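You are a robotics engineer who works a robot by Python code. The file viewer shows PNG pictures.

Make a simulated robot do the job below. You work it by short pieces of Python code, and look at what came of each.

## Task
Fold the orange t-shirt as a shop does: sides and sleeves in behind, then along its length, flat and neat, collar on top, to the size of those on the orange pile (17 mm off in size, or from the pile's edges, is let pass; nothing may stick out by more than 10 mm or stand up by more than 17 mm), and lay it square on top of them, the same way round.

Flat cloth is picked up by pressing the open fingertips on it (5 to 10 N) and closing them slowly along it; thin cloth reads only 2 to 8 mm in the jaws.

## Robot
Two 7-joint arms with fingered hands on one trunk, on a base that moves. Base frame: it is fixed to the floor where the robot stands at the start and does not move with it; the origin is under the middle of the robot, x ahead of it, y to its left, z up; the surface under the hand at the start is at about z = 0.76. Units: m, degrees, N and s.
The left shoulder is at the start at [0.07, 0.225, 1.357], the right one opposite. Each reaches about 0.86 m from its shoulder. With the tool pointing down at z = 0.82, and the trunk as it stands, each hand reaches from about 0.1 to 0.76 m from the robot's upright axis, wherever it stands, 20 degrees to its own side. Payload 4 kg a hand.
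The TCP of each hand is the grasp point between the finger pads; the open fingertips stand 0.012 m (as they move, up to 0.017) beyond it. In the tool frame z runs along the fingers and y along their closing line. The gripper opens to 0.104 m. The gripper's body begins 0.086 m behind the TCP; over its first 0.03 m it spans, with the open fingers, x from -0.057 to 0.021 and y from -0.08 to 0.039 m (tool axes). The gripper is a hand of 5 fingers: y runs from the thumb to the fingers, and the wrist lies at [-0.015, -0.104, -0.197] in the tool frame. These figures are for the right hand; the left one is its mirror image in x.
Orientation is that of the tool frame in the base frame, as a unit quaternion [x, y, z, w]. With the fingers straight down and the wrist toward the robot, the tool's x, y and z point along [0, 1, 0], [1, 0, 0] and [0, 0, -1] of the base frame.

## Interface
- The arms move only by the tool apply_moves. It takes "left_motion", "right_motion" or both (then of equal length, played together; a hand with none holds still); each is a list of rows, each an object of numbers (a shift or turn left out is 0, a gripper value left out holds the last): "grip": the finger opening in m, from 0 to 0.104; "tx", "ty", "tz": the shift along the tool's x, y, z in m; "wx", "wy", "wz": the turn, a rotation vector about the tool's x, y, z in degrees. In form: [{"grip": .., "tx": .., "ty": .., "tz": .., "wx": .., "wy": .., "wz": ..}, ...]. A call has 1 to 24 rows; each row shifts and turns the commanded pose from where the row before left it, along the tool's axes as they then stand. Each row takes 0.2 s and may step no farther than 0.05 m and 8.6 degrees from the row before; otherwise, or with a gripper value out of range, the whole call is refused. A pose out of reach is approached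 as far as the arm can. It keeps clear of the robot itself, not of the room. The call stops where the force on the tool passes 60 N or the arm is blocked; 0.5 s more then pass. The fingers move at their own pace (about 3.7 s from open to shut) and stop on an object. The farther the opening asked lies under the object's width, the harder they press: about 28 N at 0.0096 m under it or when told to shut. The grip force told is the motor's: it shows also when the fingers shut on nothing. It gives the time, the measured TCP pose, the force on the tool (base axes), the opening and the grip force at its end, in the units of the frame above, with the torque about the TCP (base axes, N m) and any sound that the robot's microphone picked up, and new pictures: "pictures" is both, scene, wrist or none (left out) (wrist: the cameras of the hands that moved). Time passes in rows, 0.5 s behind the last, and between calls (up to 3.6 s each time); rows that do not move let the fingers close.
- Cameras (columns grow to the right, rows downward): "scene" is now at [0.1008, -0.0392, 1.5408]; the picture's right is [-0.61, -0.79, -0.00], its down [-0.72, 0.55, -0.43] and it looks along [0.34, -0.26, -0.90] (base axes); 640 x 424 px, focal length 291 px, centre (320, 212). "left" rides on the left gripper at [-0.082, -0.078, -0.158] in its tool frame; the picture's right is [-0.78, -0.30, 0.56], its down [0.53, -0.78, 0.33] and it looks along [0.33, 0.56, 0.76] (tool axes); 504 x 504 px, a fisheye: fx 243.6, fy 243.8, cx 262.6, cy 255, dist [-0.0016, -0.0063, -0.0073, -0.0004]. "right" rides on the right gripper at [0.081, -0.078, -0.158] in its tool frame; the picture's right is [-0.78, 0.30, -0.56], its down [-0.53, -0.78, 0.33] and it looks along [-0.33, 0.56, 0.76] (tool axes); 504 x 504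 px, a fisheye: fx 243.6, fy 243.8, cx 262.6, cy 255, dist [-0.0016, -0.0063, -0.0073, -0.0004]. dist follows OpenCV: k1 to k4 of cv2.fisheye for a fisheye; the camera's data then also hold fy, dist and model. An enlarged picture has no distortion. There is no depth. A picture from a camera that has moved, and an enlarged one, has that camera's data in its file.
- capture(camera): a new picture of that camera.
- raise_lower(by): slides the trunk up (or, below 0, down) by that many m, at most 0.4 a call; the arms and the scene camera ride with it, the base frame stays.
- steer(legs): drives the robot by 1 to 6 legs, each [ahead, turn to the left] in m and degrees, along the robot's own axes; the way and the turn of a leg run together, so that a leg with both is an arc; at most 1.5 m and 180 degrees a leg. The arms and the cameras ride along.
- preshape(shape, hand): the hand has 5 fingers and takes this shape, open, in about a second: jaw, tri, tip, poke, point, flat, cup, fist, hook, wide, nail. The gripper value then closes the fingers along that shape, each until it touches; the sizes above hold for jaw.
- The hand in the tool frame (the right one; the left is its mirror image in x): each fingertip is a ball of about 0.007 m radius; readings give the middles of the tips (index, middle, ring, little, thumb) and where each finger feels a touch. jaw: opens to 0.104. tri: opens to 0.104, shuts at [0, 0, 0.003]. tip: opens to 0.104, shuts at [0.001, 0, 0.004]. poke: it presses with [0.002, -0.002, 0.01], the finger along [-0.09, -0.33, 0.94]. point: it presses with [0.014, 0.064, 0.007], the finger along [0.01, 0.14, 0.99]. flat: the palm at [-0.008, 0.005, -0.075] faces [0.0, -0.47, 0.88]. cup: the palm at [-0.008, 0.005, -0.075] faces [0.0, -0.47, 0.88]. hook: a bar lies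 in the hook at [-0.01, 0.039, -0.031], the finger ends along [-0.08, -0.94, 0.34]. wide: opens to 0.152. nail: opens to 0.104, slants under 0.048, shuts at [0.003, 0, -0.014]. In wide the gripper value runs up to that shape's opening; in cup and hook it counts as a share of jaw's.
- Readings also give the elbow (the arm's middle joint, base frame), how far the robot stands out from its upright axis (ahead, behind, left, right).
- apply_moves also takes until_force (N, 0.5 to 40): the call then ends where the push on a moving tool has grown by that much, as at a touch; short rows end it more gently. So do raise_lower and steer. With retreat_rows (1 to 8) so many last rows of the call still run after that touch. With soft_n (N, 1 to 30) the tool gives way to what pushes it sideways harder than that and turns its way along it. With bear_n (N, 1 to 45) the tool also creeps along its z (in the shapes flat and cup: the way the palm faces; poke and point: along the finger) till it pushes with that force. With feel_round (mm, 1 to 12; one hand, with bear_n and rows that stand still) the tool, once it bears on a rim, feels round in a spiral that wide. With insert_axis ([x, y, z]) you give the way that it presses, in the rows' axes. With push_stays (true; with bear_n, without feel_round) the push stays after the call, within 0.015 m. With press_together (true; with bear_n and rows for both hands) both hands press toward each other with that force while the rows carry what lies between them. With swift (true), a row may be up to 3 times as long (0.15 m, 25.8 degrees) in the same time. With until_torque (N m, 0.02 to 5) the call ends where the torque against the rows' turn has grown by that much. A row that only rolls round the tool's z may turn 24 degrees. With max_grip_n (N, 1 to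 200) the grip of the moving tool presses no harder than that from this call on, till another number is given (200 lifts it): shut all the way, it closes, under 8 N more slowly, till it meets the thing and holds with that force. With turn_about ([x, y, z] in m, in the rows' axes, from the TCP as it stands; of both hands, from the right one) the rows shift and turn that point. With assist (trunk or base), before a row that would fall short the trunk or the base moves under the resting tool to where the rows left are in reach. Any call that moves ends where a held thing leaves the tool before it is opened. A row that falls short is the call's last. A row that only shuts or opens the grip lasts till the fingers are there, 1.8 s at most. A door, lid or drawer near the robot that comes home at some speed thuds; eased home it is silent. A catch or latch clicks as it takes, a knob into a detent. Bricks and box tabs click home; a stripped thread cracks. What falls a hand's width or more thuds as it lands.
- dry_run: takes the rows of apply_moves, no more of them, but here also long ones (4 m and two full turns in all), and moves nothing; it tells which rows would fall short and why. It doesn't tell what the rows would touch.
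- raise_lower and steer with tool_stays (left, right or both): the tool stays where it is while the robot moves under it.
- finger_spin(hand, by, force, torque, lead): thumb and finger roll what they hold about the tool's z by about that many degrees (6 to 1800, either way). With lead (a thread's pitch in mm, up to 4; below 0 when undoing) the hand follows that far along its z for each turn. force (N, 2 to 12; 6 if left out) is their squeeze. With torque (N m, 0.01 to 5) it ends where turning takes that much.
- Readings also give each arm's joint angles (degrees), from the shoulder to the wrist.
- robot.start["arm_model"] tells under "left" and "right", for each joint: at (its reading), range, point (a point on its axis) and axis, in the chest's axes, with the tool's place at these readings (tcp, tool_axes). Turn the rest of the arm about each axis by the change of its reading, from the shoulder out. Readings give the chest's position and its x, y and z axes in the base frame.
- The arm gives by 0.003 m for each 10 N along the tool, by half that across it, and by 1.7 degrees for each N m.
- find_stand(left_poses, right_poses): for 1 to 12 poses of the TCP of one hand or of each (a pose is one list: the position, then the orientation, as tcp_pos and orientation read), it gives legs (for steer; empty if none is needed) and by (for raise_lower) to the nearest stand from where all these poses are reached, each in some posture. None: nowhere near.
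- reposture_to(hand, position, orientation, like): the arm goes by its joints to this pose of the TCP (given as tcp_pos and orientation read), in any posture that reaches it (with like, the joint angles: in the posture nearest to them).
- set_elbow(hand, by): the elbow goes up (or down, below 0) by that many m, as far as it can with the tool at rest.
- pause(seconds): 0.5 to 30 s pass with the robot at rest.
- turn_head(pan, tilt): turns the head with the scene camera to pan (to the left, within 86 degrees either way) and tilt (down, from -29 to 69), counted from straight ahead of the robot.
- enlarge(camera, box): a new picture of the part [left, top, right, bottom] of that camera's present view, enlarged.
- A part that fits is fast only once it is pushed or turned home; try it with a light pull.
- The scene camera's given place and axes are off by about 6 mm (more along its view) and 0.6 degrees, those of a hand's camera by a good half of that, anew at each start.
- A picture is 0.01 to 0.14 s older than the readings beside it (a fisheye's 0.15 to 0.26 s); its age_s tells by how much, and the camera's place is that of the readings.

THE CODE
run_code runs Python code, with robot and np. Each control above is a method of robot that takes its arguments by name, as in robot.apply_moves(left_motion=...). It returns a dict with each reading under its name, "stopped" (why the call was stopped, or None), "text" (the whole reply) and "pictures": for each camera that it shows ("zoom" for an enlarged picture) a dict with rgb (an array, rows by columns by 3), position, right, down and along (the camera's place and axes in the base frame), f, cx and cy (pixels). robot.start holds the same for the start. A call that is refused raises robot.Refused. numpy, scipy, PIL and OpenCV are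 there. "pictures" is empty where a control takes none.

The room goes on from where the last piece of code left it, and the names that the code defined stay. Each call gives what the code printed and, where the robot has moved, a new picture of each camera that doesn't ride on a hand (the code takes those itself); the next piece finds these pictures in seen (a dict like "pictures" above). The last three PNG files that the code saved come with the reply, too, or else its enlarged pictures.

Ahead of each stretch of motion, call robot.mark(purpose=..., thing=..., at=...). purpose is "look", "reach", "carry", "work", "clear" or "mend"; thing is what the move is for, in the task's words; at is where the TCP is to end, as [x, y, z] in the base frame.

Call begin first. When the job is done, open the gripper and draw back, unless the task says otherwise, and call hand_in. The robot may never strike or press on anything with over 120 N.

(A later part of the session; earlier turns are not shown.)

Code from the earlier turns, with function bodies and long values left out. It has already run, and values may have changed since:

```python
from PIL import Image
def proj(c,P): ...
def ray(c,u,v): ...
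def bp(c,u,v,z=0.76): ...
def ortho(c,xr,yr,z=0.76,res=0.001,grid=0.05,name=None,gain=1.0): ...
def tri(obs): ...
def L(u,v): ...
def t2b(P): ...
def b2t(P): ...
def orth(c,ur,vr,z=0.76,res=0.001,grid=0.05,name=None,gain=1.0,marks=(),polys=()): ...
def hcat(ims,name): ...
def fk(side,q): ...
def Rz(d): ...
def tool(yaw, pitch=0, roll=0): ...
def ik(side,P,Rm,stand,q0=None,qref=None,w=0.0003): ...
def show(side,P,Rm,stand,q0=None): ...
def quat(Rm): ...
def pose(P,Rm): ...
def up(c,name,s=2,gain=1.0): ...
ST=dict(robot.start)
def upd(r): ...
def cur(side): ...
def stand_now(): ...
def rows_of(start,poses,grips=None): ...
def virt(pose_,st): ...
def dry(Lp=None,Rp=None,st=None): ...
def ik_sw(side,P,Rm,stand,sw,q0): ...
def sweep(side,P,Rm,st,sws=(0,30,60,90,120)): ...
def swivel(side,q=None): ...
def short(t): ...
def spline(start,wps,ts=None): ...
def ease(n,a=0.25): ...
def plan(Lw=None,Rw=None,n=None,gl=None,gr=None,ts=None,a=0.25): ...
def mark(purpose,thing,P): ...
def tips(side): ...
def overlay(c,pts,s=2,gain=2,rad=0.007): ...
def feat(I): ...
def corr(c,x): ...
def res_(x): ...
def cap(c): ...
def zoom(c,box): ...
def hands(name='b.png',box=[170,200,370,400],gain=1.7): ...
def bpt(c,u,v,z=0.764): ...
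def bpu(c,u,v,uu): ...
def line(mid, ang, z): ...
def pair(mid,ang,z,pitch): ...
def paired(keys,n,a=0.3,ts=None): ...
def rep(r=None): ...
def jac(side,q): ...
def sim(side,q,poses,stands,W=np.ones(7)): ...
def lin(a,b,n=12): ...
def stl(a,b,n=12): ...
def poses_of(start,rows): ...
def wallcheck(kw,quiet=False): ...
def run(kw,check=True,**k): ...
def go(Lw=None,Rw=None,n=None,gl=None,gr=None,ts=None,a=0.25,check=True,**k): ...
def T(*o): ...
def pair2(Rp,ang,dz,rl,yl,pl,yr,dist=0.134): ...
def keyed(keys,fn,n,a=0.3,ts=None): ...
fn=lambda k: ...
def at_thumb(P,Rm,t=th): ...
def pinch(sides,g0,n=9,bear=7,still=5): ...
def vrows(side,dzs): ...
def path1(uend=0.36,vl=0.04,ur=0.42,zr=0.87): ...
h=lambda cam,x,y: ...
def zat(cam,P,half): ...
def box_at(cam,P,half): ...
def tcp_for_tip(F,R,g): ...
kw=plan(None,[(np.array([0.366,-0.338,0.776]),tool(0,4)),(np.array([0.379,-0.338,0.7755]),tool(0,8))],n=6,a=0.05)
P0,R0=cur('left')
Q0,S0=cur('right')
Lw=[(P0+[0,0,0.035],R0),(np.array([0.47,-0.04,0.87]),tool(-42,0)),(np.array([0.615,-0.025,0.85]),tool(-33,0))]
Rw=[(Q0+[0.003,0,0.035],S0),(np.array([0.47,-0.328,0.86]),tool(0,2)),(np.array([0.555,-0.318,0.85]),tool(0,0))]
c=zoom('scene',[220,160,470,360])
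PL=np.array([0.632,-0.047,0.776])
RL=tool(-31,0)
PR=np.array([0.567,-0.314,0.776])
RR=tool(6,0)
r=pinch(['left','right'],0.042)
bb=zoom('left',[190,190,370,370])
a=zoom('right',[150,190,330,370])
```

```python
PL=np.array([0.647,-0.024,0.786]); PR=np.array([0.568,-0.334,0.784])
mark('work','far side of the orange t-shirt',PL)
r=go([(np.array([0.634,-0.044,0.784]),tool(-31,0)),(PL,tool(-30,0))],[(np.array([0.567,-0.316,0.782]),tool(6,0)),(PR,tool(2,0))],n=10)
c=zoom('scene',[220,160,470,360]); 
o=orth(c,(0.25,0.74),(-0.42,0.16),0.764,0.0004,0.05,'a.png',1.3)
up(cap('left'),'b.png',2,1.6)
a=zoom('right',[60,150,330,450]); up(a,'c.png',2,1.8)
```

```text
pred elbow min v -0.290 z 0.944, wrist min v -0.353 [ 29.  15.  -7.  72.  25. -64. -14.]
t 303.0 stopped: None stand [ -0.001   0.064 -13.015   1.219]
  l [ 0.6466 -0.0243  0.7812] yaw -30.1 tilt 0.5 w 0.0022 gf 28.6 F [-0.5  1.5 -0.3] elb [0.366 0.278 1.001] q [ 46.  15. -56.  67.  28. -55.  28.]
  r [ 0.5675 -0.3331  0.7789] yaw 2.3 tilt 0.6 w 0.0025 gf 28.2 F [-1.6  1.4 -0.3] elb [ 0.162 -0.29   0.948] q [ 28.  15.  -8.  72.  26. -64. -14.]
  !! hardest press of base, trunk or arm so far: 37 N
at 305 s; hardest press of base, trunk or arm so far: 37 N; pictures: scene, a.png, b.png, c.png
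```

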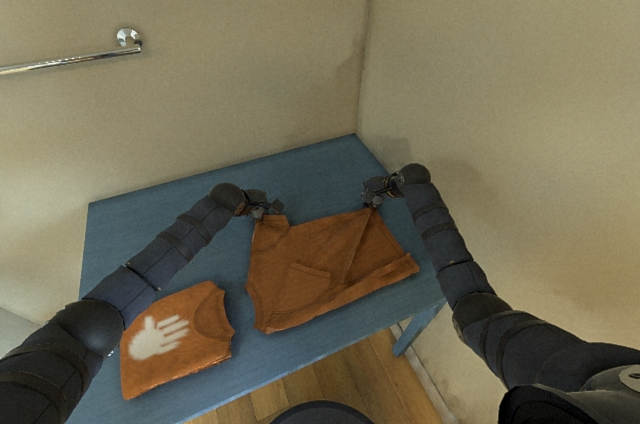

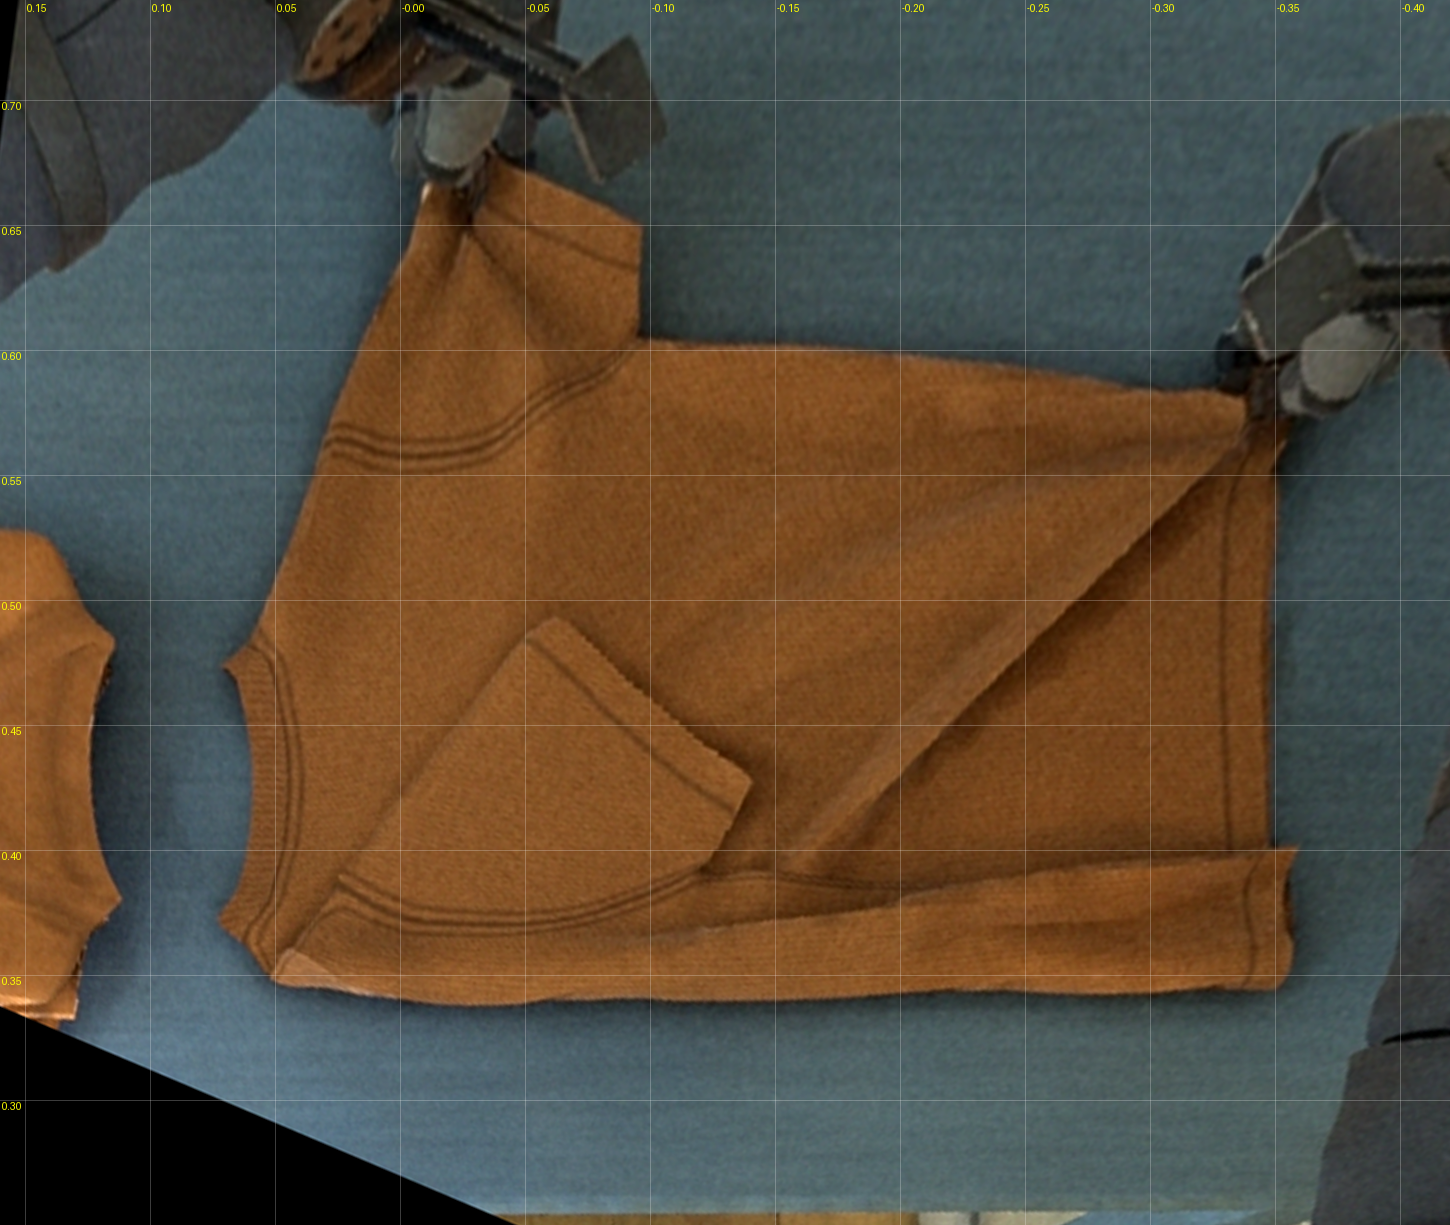

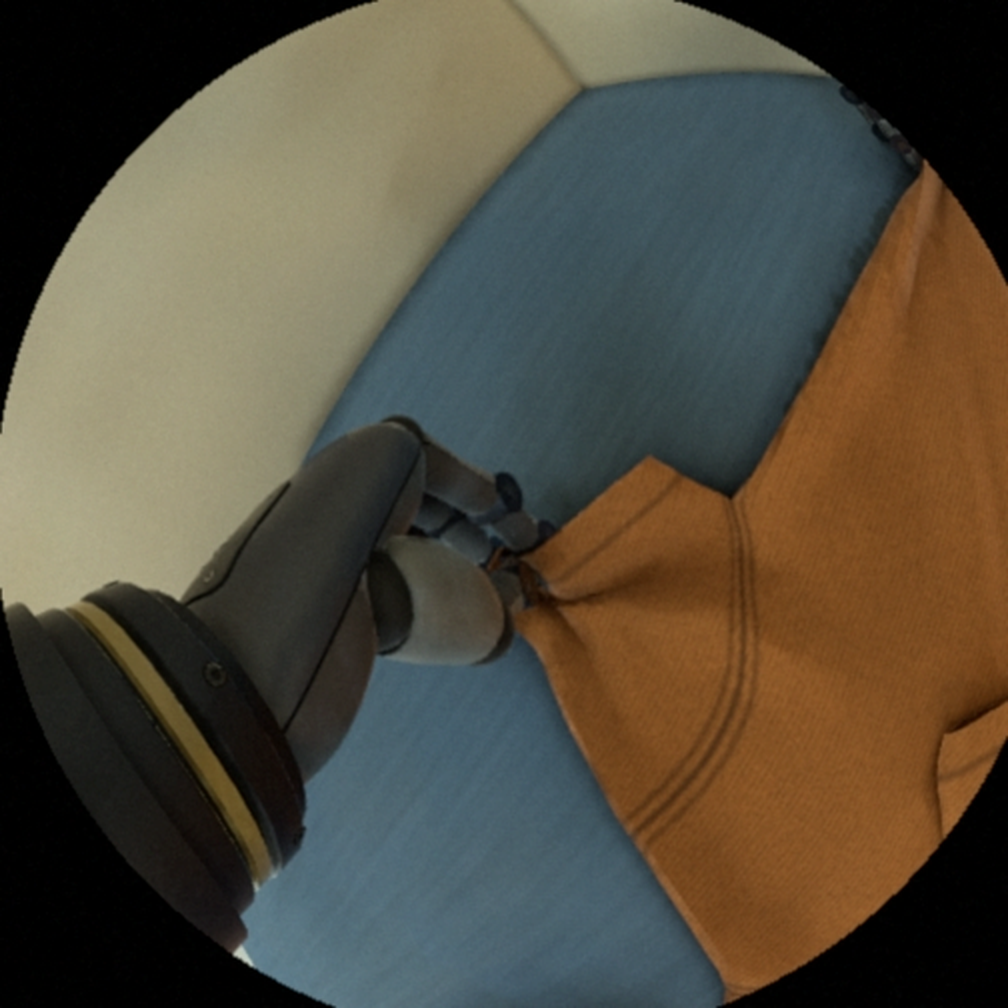

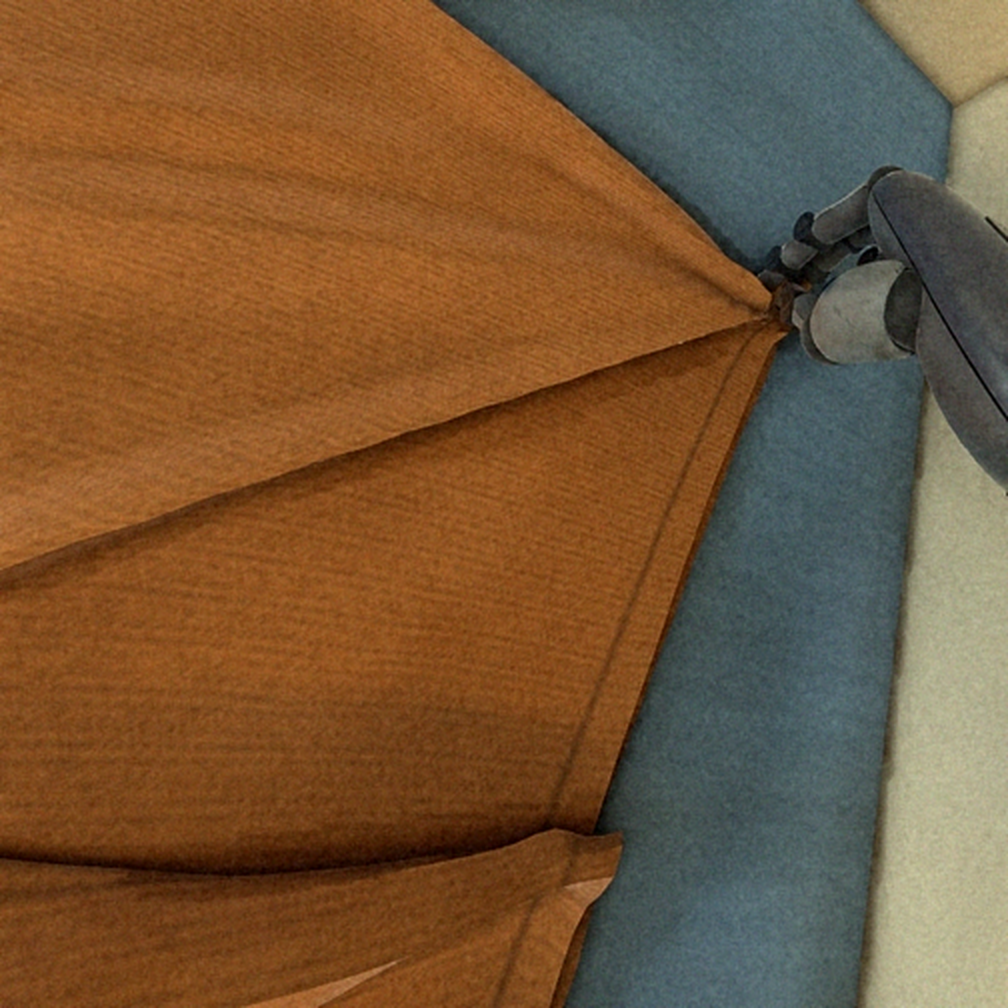

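```python
def foldB(endL,endR,yawL=12,pit=12):
    PL0,_=cur('left'); PR0,_=cur('right')
    Lw=[];Rw=[]
    for s in (0.2,0.4,0.6,0.8,1.0):
        th=np.pi*s; f=(1-np.cos(th))/2; g=np.sin(th)
        pl=PL0+(endL-PL0)*f+np.array([0,0,0.080*g]); pr=PR0+(endR-PR0)*f+np.array([0,0,0.022*g])
        Lw.append((pl,tool(-30+(yawL+30)*f,pit*f))); Rw.append((pr,tool(2-2*f,pit*f)))
    return Lw,Rw
eL=np.array([0.398,-0.034,0.792]); eR=np.array([0.480,-0.335,0.786])
for y,p in ((12,12),(20,8),(5,15)):
    Lw,Rw=foldB(eL,eR,y,p); kw=plan(Lw,Rw,n=22); print(y,p,robot.dry_run(**kw)['text'][:150].replace('\n',' ')); 
print(wallcheck(kw))
print([round(np.linalg.norm(l[0]-r_[0]),3) for l,r_ in zip(Lw,Rw)])
sweep('left',np.array([0.381,-0.034,0.782]),tool(12,12),stand_now())
```

```text
12 12 every row is in reach left fingertips at the last pose, as now bent (base frame): [[0.367, -0.178, 0.791], [0.374, -0.158, 0.79], [0.371, -0.141, 0.79
20 8 every row is in reach left fingertips at the last pose, as now bent (base frame): [[0.368, -0.177, 0.79], [0.372, -0.156, 0.789], [0.367, -0.14, 0.791
5 15 every row is in reach left fingertips at the last pose, as now bent (base frame): [[0.366, -0.178, 0.791], [0.375, -0.159, 0.79], [0.374, -0.142, 0.79
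  pred elbow min v -0.293 z 0.908, wrist min v -0.353 [  3.  19.   1.  98.  31. -50. -15.]
True
[np.float64(0.317), np.float64(0.313), np.float64(0.311), np.float64(0.312), np.float64(0.312)]
   l 0 [  1.  -2. -56. 103. -48. -94.  73.] e 0.000 [0.13 0.24 0.89] margin 21
   l 30 [  22.    7.  -77.  103.  -27. -108.   92.] e 0.000 [0.25 0.26 0.92] margin 7
   l 60 [  45.    8. -100.  103.    1. -114.  117.] e 0.000 [0.35 0.24 0.98] margin 1
   l 90 [  66.   -0. -121.  103.   28. -108.  142.] e 0.000 [0.4  0.18 1.08] margin 7
   l 120 [  84.  -15. -138.  103.   49.  -93.  161.] e 0.000 [0.4  0.1  1.17] margin 8
at 309 s; hardest press of base, trunk or arm so far: 37 N; pictures: scene
```

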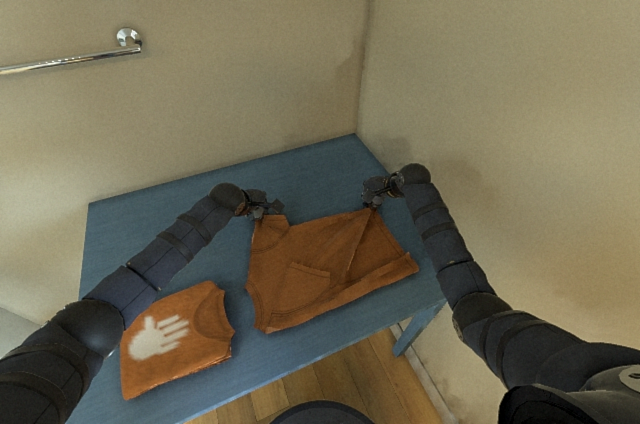

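```python
Lw,Rw=foldB(eL,eR,8,14)
mark('work','far side of the orange t-shirt',eL)
r=go(Lw,Rw,n=22)
c=zoom('scene',[220,180,470,360]); 
o=orth(c,(0.25,0.66),(-0.42,0.16),0.766,0.0004,0.05,'a.png',1.3)
up(cap('left'),'b.png',2,1.6)
a=zoom('right',[20,100,330,420]); up(a,'c.png',2,1.8)
```

```text
pred elbow min v -0.294 z 0.908, wrist min v -0.353 [  3.  19.   1.  98.  30. -52. -14.]
t 313.8 stopped: None stand [ -0.001   0.064 -13.015   1.22 ]
  l [ 0.3985 -0.0352  0.7916] yaw 8.0 tilt 13.9 w 0.0014 gf 28.4 F [0.2 2.2 1.8] elb [0.243 0.266 0.914] q [  21.    8.  -74.  104.  -30. -104.   86.]
  r [ 0.48   -0.3358  0.7866] yaw 0.2 tilt 13.6 w 0.0025 gf 27.6 F [0.5 0.3 1.6] elb [ 0.031 -0.285  0.91 ] q [  4.  19.   0.  98.  30. -52. -14.]
  !! hardest press of base, trunk or arm so far: 37 N
at 316 s; hardest press of base, trunk or arm so far: 37 N; pictures: scene, a.png, b.png, c.png
```

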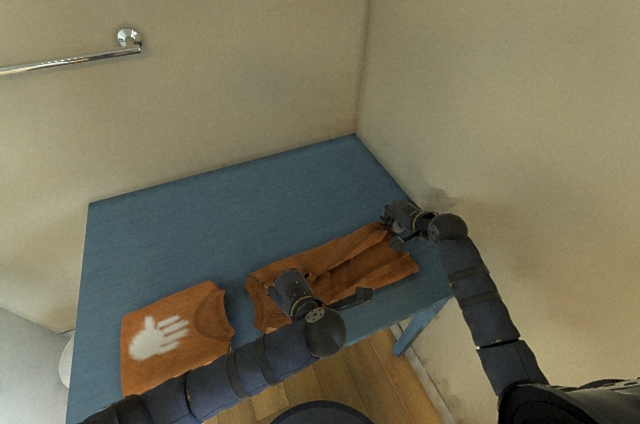

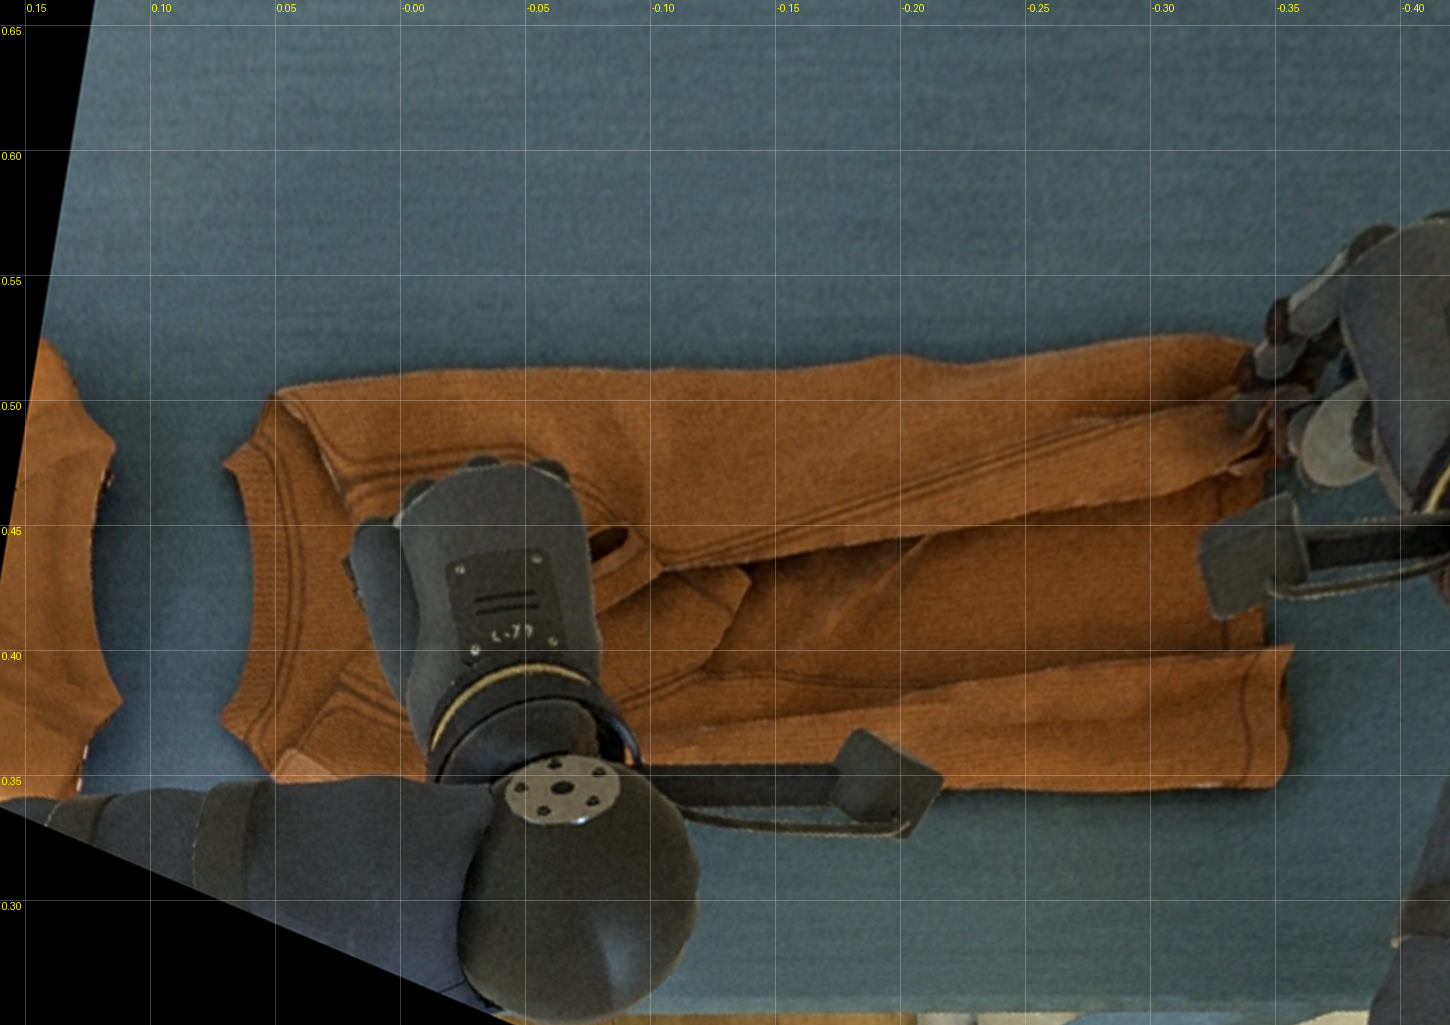

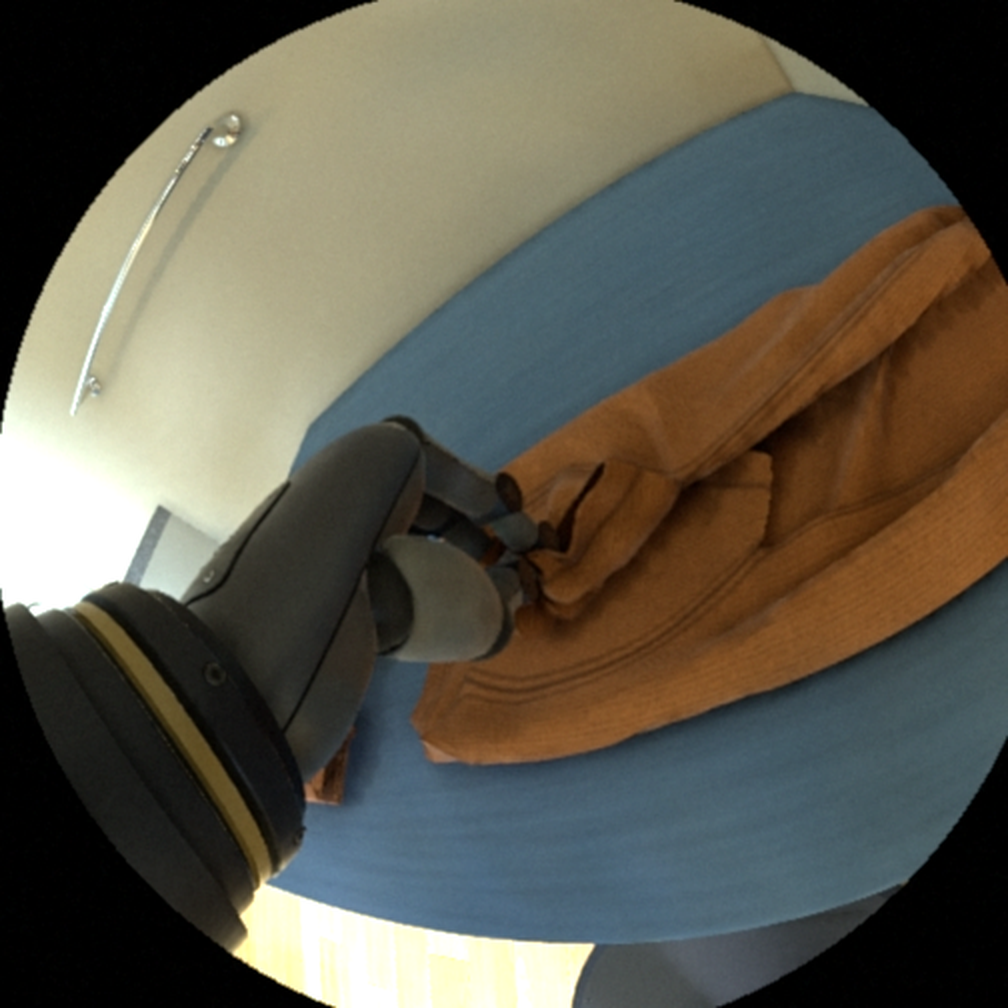

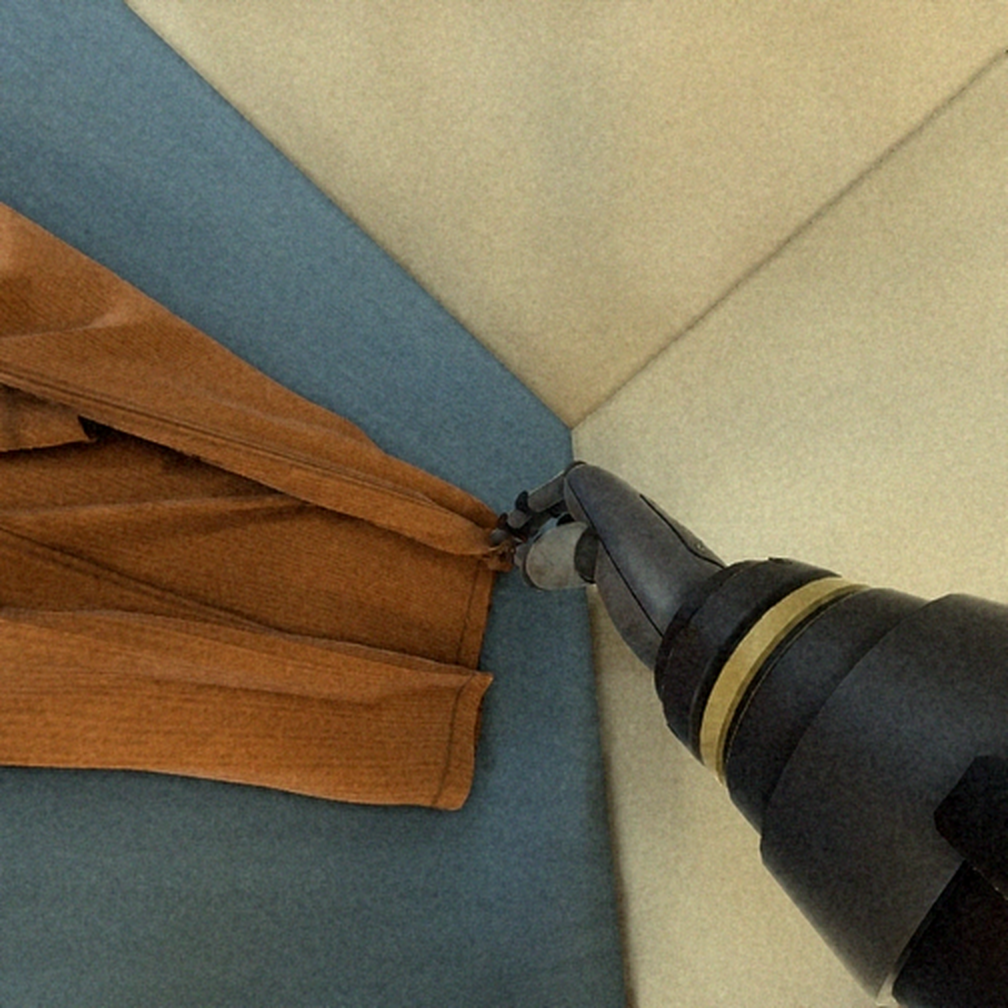

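```python
bb=zoom('left',[230,190,380,340]); up(bb,'a.png',2,1.6)
a=zat('right',[0.42,-0.07,0.78],60); up(a,'b.png',2,1.8)
a2=zoom('right',[170,210,300,340]); up(a2,'c.png',2,1.9)
```

```text
at 316 s; hardest press of base, trunk or arm so far: 37 N; pictures: a.png, b.png, c.png
```

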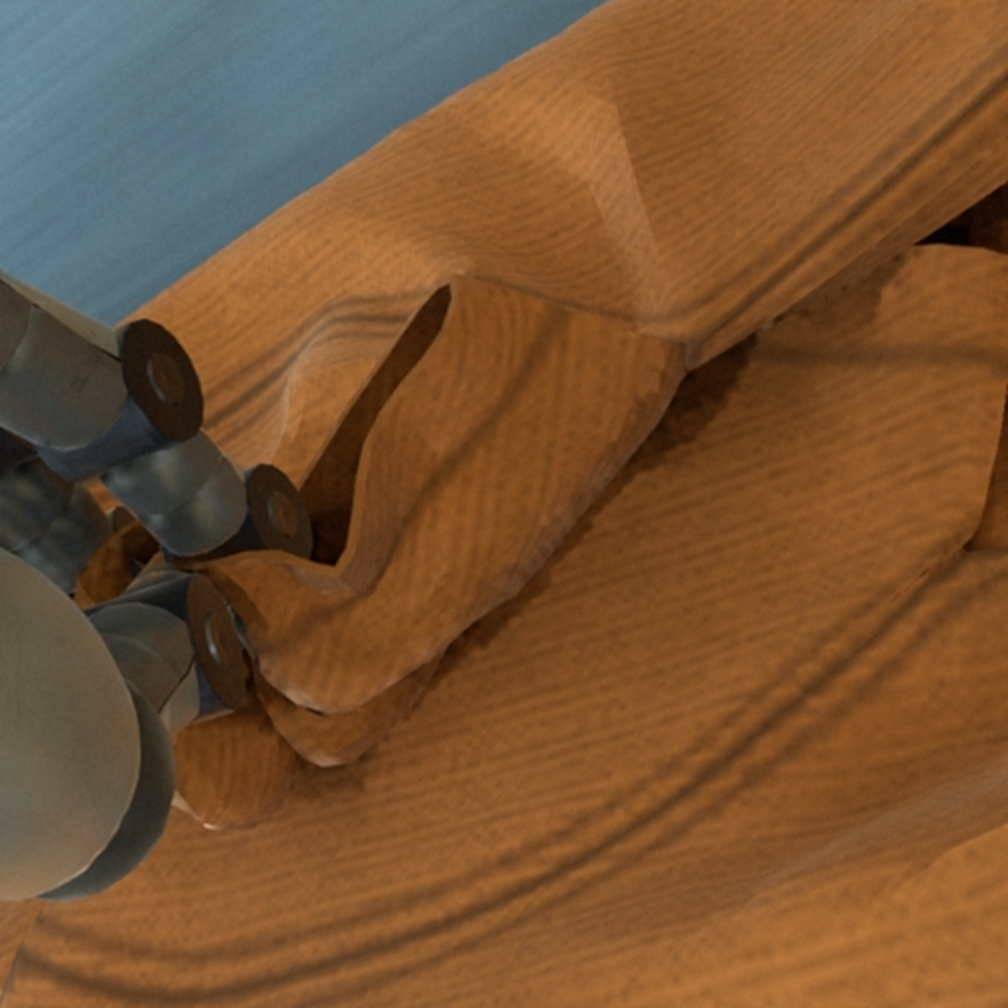

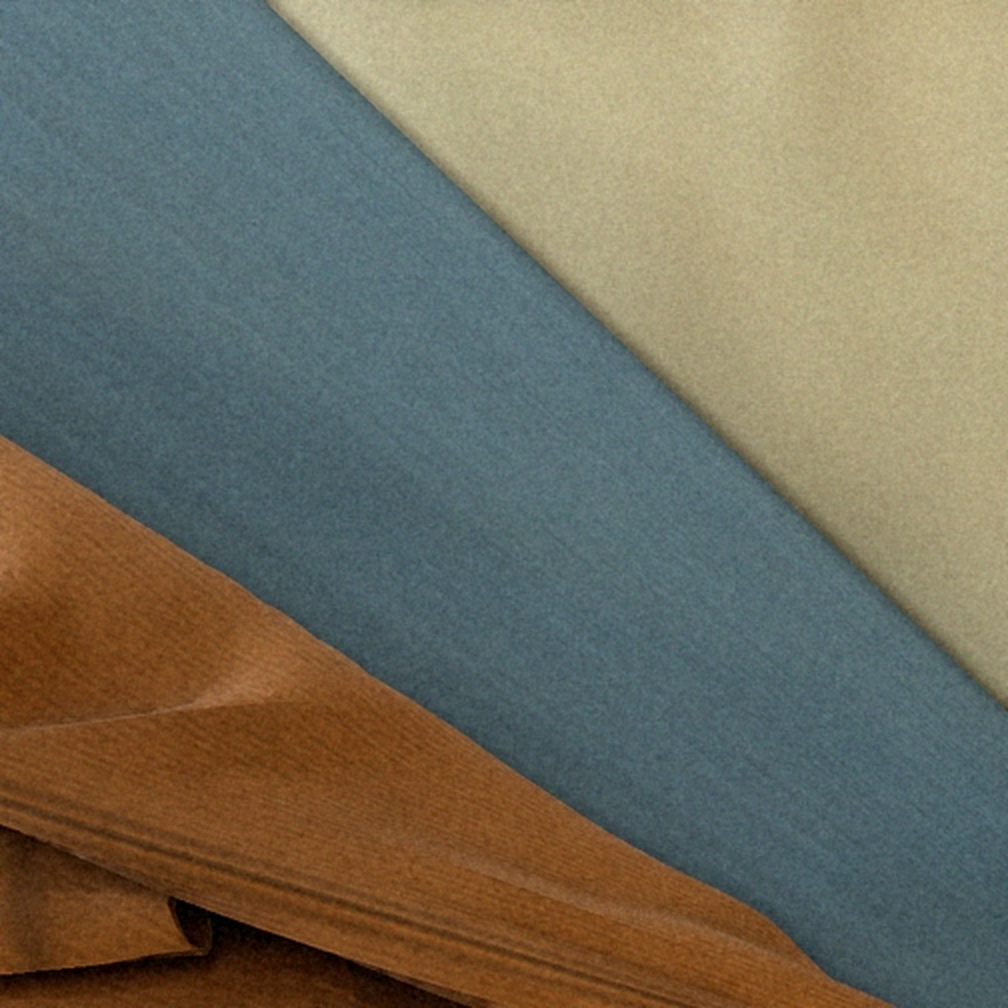

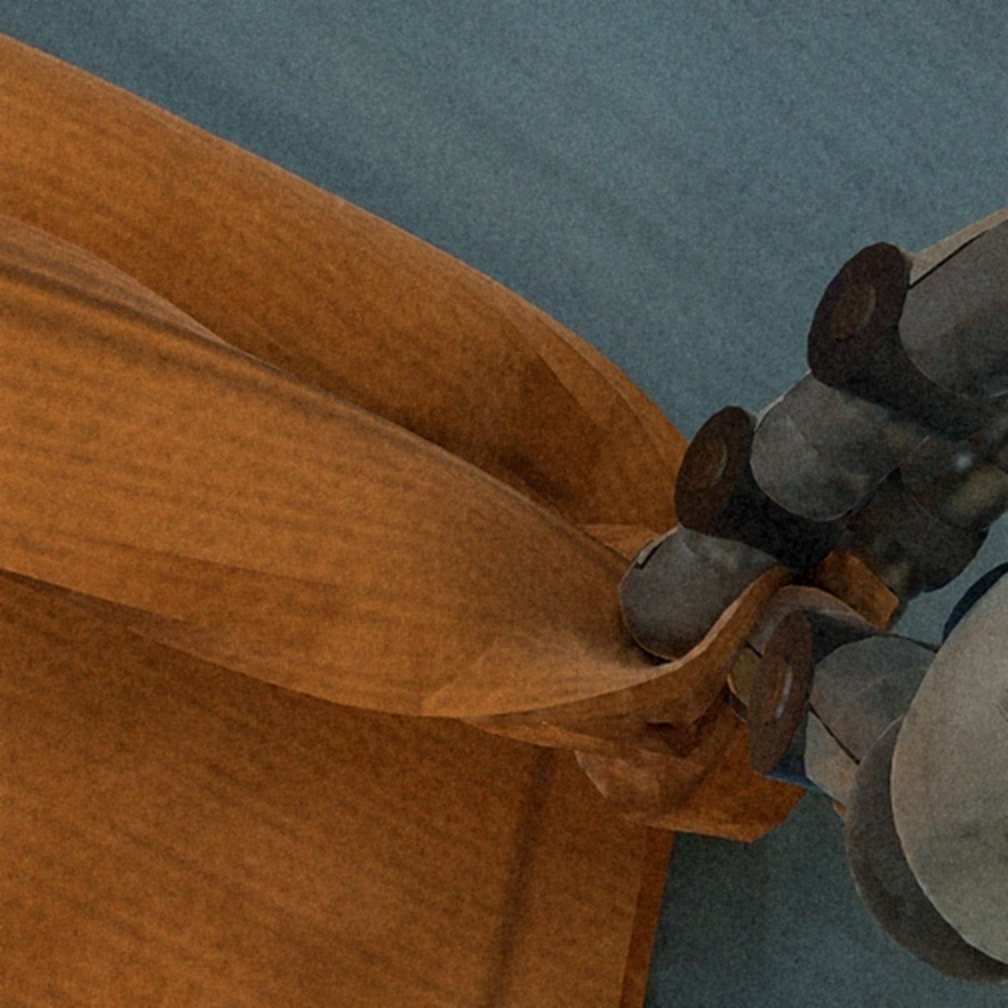

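```python
import inspect
c=cap('scene');up(c,'a.png',2)
z=zoom('scene',[220,160,470,360]);orth(z,(0.25,0.65),(-0.45,0.36),z=0.77,res=0.0007,name='b.png',gain=1.2)
l=cap('left');r_=cap('right')
I=Image.new('RGB',(1512,756));I.paste(up(l,None,1.5,1.2),(0,0));I.paste(up(r_,None,1.5,1.2),(756,0));I.save('c.png')
print(cur('left'),cur('right'));print(np.round(tips('left'),3),np.round(tips('right'),3))
print(ST)
```

```text
0113, 0.0586, 0.0038], [-0.0279, 0.059, 0.0001], [-0.0428, 0.0565, -0.019], [-0.0004, -0.0585, 0.0016]]\nright_joint angles: [-25.2, 33.5, 33.6, 125.4, 46.8, -75.0, -3.4]\nright_elbow: [-0.029, -0.416, 1.106]\ntrunk travel left (down, up): [-0.852, 0.088]\nrobot x, y, heading: [0.0017, -0.0023, -0.1]\nstands out: [0.68, 0.27, 0.31, 0.5]\nchest position: [0.0002, -0.0003, 1.3565]\nchest axes: [[1.0, 0.0, -0.0001], [0.0, 1.0, 0.0002], [0.0001, -0.0002, 1.0]]\nhead pan, tilt: [-37.5, 64.5]', 'time_s': 313.8, 'left_tcp_pos': [0.3627, -0.1687, 0.7916], 'left_orientation': [0.771, 0.626, 0.078, 0.093], 'left_wrist_force': [0.9, 2.0, 1.8], 'left_torque': [-0.2, 0.4, -0.02], 'left_width': 0.0014, 'left_finger_force': 28.4, 'left_shape': 'jaw', 'left_fingertips': [[-0.009, 0.0041, 0.0015], [0.0115, 0.0089, 0.005], [0.0282, 0.0041, 0.0008], [0.0416, 0.0059, -0.0115], [0.0013, 0.0127, -0.0049]], 'left_joint angles': [20.8, 8.0, -73.7, 104.1, -29.6, -103.9, 85.9], 'left_elbow': [0.319, 0.167, 0.914], 'right_tcp_pos': [0.3371, -0.4791, 0.7866], 'right_orientation': [0.812, 0.571, 0.065, 0.099], 'right_wrist_force': [0.6, 0.1, 1.6], 'right_torque': [-0.03, 0.18, 0.18], 'right_width': 0.0025, 'right_finger_force': 27.6, 'right_shape': 'jaw', 'right_fingertips': [[0.0083, 0.0049, 0.0026], [-0.0126, 0.013, 0.0041], [-0.028, 0.0041, -0.0002], [-0.0435, 0.0057, -0.0112], [-0.0054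, 0.0039, -0.0023]], 'right_joint angles': [3.7, 19.1, 0.5, 98.2, 29.8, -52.0, -13.7], 'right_elbow': [-0.068, -0.279, 0.91], 'trunk travel left (down, up)': [-0.714, 0.226], 'robot x, y, heading': [0.0199, 0.0607, -33.0], 'stands out': [0.6, 0.27, 0.32, 0.39], 'chest position': [0.021, 0.0602, 1.2196], 'chest axes': [[0.8395, -0.5434, -0.0001], [0.5434, 0.8395, 0.0], [0.0001, -0.0001, 1.0]], 'head pan, tilt': [-9.9, 50.0], 'pictures': {'scene': {'position': array([ 0.1008, -0.0392,  1.5408]), 'right': array([-0.6094, -0.7929, -0.0001]), 'down': array([-0.7158,  0.5502, -0.4299]), 'along': array([ 0.3409, -0.262 , -0.9029]), 'f': 291.0, 'cx': 320.0, 'cy': 212.0, 'age_s': 0.039, 'rgb': array([[[148, 134, 102],
        [142, 132,  98],
        [142, 130,  99],
        ...,
        [145, 136, 104],
        [148, 140, 107],
        [146, 140, 105]],

       [[146, 132, 100],
        [141, 129,  97],
        [144, 132,  98],
        ...,
        [139, 130,  99],
        [139, 132,  99],
        [142, 136, 102]],

       [[144, 134,  99],
        [145, 133, 100],
        [146, 135,  99],
        ...,
        [139, 131,  98],
        [140, 132,  99],
        [140, 131,  99]],

       ...,

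       [[ 36,  30,  27],
        [ 34,  31,  30],
        [ 34,  30,  29],
        ...,
        [ 56,  60,  55],
        [ 56,  61,  56],
        [ 54,  58,  54]],

       [[ 35,  30,  30],
        [ 34,  31,  30],
        [ 33,  30,  26],
        ...,
        [ 56,  60,  53],
        [ 58,  59,  53],
        [ 57,  59,  54]],

       [[ 37,  31,  30],
        [ 35,  31,  29],
        [ 34,  28,  25],
        ...,
        [ 58,  57,  53],
        [ 62,  60,  55],
        [ 60,  59,  56]]], shape=(424, 640, 3), dtype=uint8)}, 'right': {'position': array([ 0.2876, -0.3529,  1.1704]), 'right': array([ 0.2966, -0.7756,  0.5572]), 'down': array([-0.7766, -0.5355, -0.3319]), 'along': array([ 0.5558, -0.3344, -0.7612]), 'f': 243.6, 'cx': 262.6, 'cy': 255.0, 'fy': 243.8, 'dist': array([-0.0016, -0.0063, -0.0073, -0.0004]), 'model': 'fisheye', 'age_s': 0.237, 'rgb': array([[[10,  9,  9],
        [ 7,  3,  3],
        [ 0,  0,  0],
        ...,
        [ 0,  1,  0],
        [ 2,  1,  2],
        [ 3,  5,  5]],

       [[10,  9, 10],
        [ 9,  6,  6],
        [ 7,  6,  5],
        ...,
        [ 0,  0,  0],
        [ 0,  0,  0],
        [ 1,  0,  0]],

       [[ 5,  4,  2],
        [ 4,  3,  1],
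        [ 1,  0,  0],
        ...,
        [ 0,  0,  0],
        [ 0,  0,  0],
        [ 0,  0,  0]],

       ...,

       [[ 1,  1,  0],
        [ 1,  0,  0],
        [ 0,  0,  0],
        ...,
        [ 0,  0,  2],
        [ 2,  4,  5],
        [ 0,  1,  0]],

       [[ 5,  2,  2],
        [ 0,  0,  0],
        [ 0,  0,  1],
        ...,
        [ 1,  0,  2],
        [ 0,  2,  2],
        [ 0,  0,  0]],

       [[ 5,  3,  6],
        [ 0,  0,  0],
        [ 1,  2,  3],
        ...,
        [ 5,  5,  6],
        [ 1,  4,  3],
        [ 4,  3,  3]]], shape=(504, 504, 3), dtype=uint8)}, 'left': {'position': array([ 0.5279, -0.1549,  1.2418]), 'right': array([-0.2962, -0.7759, -0.557 ]), 'down': array([-0.777 ,  0.5349, -0.332 ]), 'along': array([ 0.5555,  0.3344, -0.7612]), 'f': 243.6, 'cx': 262.6, 'cy': 255.0, 'fy': 243.8, 'dist': array([-0.0016, -0.0063, -0.0073, -0.0004]), 'model': 'fisheye', 'age_s': 0.237, 'rgb': array([[[1, 1, 1],
        [1, 1, 1],
        [0, 0, 0],
        ...,
        [0, 0, 0],
        [0, 0, 0],
        [0, 0, 0]],

       [[0, 1, 1],
        [0, 0, 1],
        [0, 0, 0],
        ...,
        [0, 0, 0],
        [0, 0, 0],
        [0, 0, 0]],

       [[0, 0, 1],
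        [1, 0, 1],
        [1, 0, 0],
        ...,
        [0, 0, 0],
        [0, 0, 0],
        [0, 0, 0]],

       ...,

       [[0, 0, 0],
        [0, 0, 0],
        [1, 0, 0],
        ...,
        [0, 0, 0],
        [0, 0, 0],
        [0, 0, 0]],

       [[0, 1, 0],
        [0, 0, 0],
        [1, 0, 0],
        ...,
        [0, 0, 0],
        [0, 0, 0],
        [0, 0, 0]],

       [[1, 1, 0],
        [1, 0, 0],
        [0, 0, 0],
        ...,
        [1, 0, 0],
        [1, 0, 0],
        [0, 1, 1]]], shape=(504, 504, 3), dtype=uint8)}}, 'arm_model': {'left': {'at': [62.96, 1.2, -66.22, 78.16, 24.06, -88.39, 63.06], 'range': [[-66.0, 170.0], [-23.0, 147.0], [-147.0, 147.0], [2.0, 144.0], [-164.0, 164.0], [-115.0, 115.0], [-172.0, 172.0]], 'point': [[0.0698, 0.1552, 0.0], [0.0698, 0.2252, 0.0], [0.158, 0.2273, -0.0449], [0.3677, 0.2138, -0.1429], [0.4219, 0.1296, -0.1284], [0.5017, -0.0583, -0.0757], [0.5349, -0.0582, -0.1197]], 'axis': [[0.0, -1.0, 0.0002], [0.4544, 0.0002, 0.8908], [-0.8906, -0.0208, 0.4543], [-0.4083, -0.4032, -0.8189], [-0.3788, 0.8911, -0.2499], [-0.7115, -0.4531, -0.5371], [-0.6023, -0.0006, 0.7983]], 'slides': [False, False, False, False, False, False, False], 'tcp': [0.6063, -0.0731, -0.2729], 'tool_axes': [[-0.0004, 1.0, 0.0004], [1.0, 0.0004, 0.0006], [0.0006, 0.0004, -1.0]]}, 'right': {'at': [-25.17, 33.48, 33.61, 125.41, 46.78, -74.99, -3.44], 'range': [[-66.0, 170.0], [-23.0, 147.0], [-147.0, 147.0], [2.0, 144.0], [-164.0, 164.0], [-115.0, 115.0], [-172.0, 172.0]], 'point': [[0.0698, -0.1548, 0.0001], [0.0698, -0.2248, 0.0001], [0.0347, -0.2794, -0.0746], [-0.0295, -0.4161, -0.2505], [0.0667, -0.436, -0.2266], [0.2619, -0.448, -0.1478], [0.295, -0.448, -0.1917]], 'axis': [[0.0, -1.0, 0.0002], [-0.9051, 0.0001, 0.4251], [-0.3546, -0.5518, -0.7549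], [-0.3056, -0.6946, 0.6513], [0.9257, -0.0566, 0.3741], [-0.0468, -0.9983, -0.0352], [0.6023, -0.0001, -0.7983]], 'slides': [False, False, False, False, False, False, False], 'tcp': [0.3664, -0.433, -0.345], 'tool_axes': [[-0.0011, 1.0, -0.001], [1.0, 0.0011, 0.0006], [0.0006, -0.001, -1.0]]}}, "left joints allow a turn about the tool's z of": [300.0, -30.0], "right joints allow a turn about the tool's z of": [40.0, -190.0], 'cut short': 'leg 1', 'left_mean force': [1.19, 1.76, 5.89], 'right_mean force': [-0.53, 0.07, 5.93], 'the right forearm leant on something, up to 27 N': '', 'stopped in row 16 (right hand)': 'the held thing left the tool; the commanded pose is now the measured one', 'the right forearm leant on something, up to 39 N': '', 'hardest press of base, trunk or arm so far': '37 N', 'right_touch': [[0.0064, 0.0101, 0.0113], None, None, None, None], 'stopped in row 9 (right hand)': 'the held thing left the tool; the commanded pose is now the measured one', 'stopped in row 3 (right hand)': 'the held thing left the tool; the commanded pose is now the measured one', 'left_touch': [[-0.0088, 0.0106, 0.011], None, None, None, None], 'right_still pressing with': 7}
at 316 s; hardest press of base, trunk or arm so far: 37 N; pictures: a.png, b.png, c.png
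```

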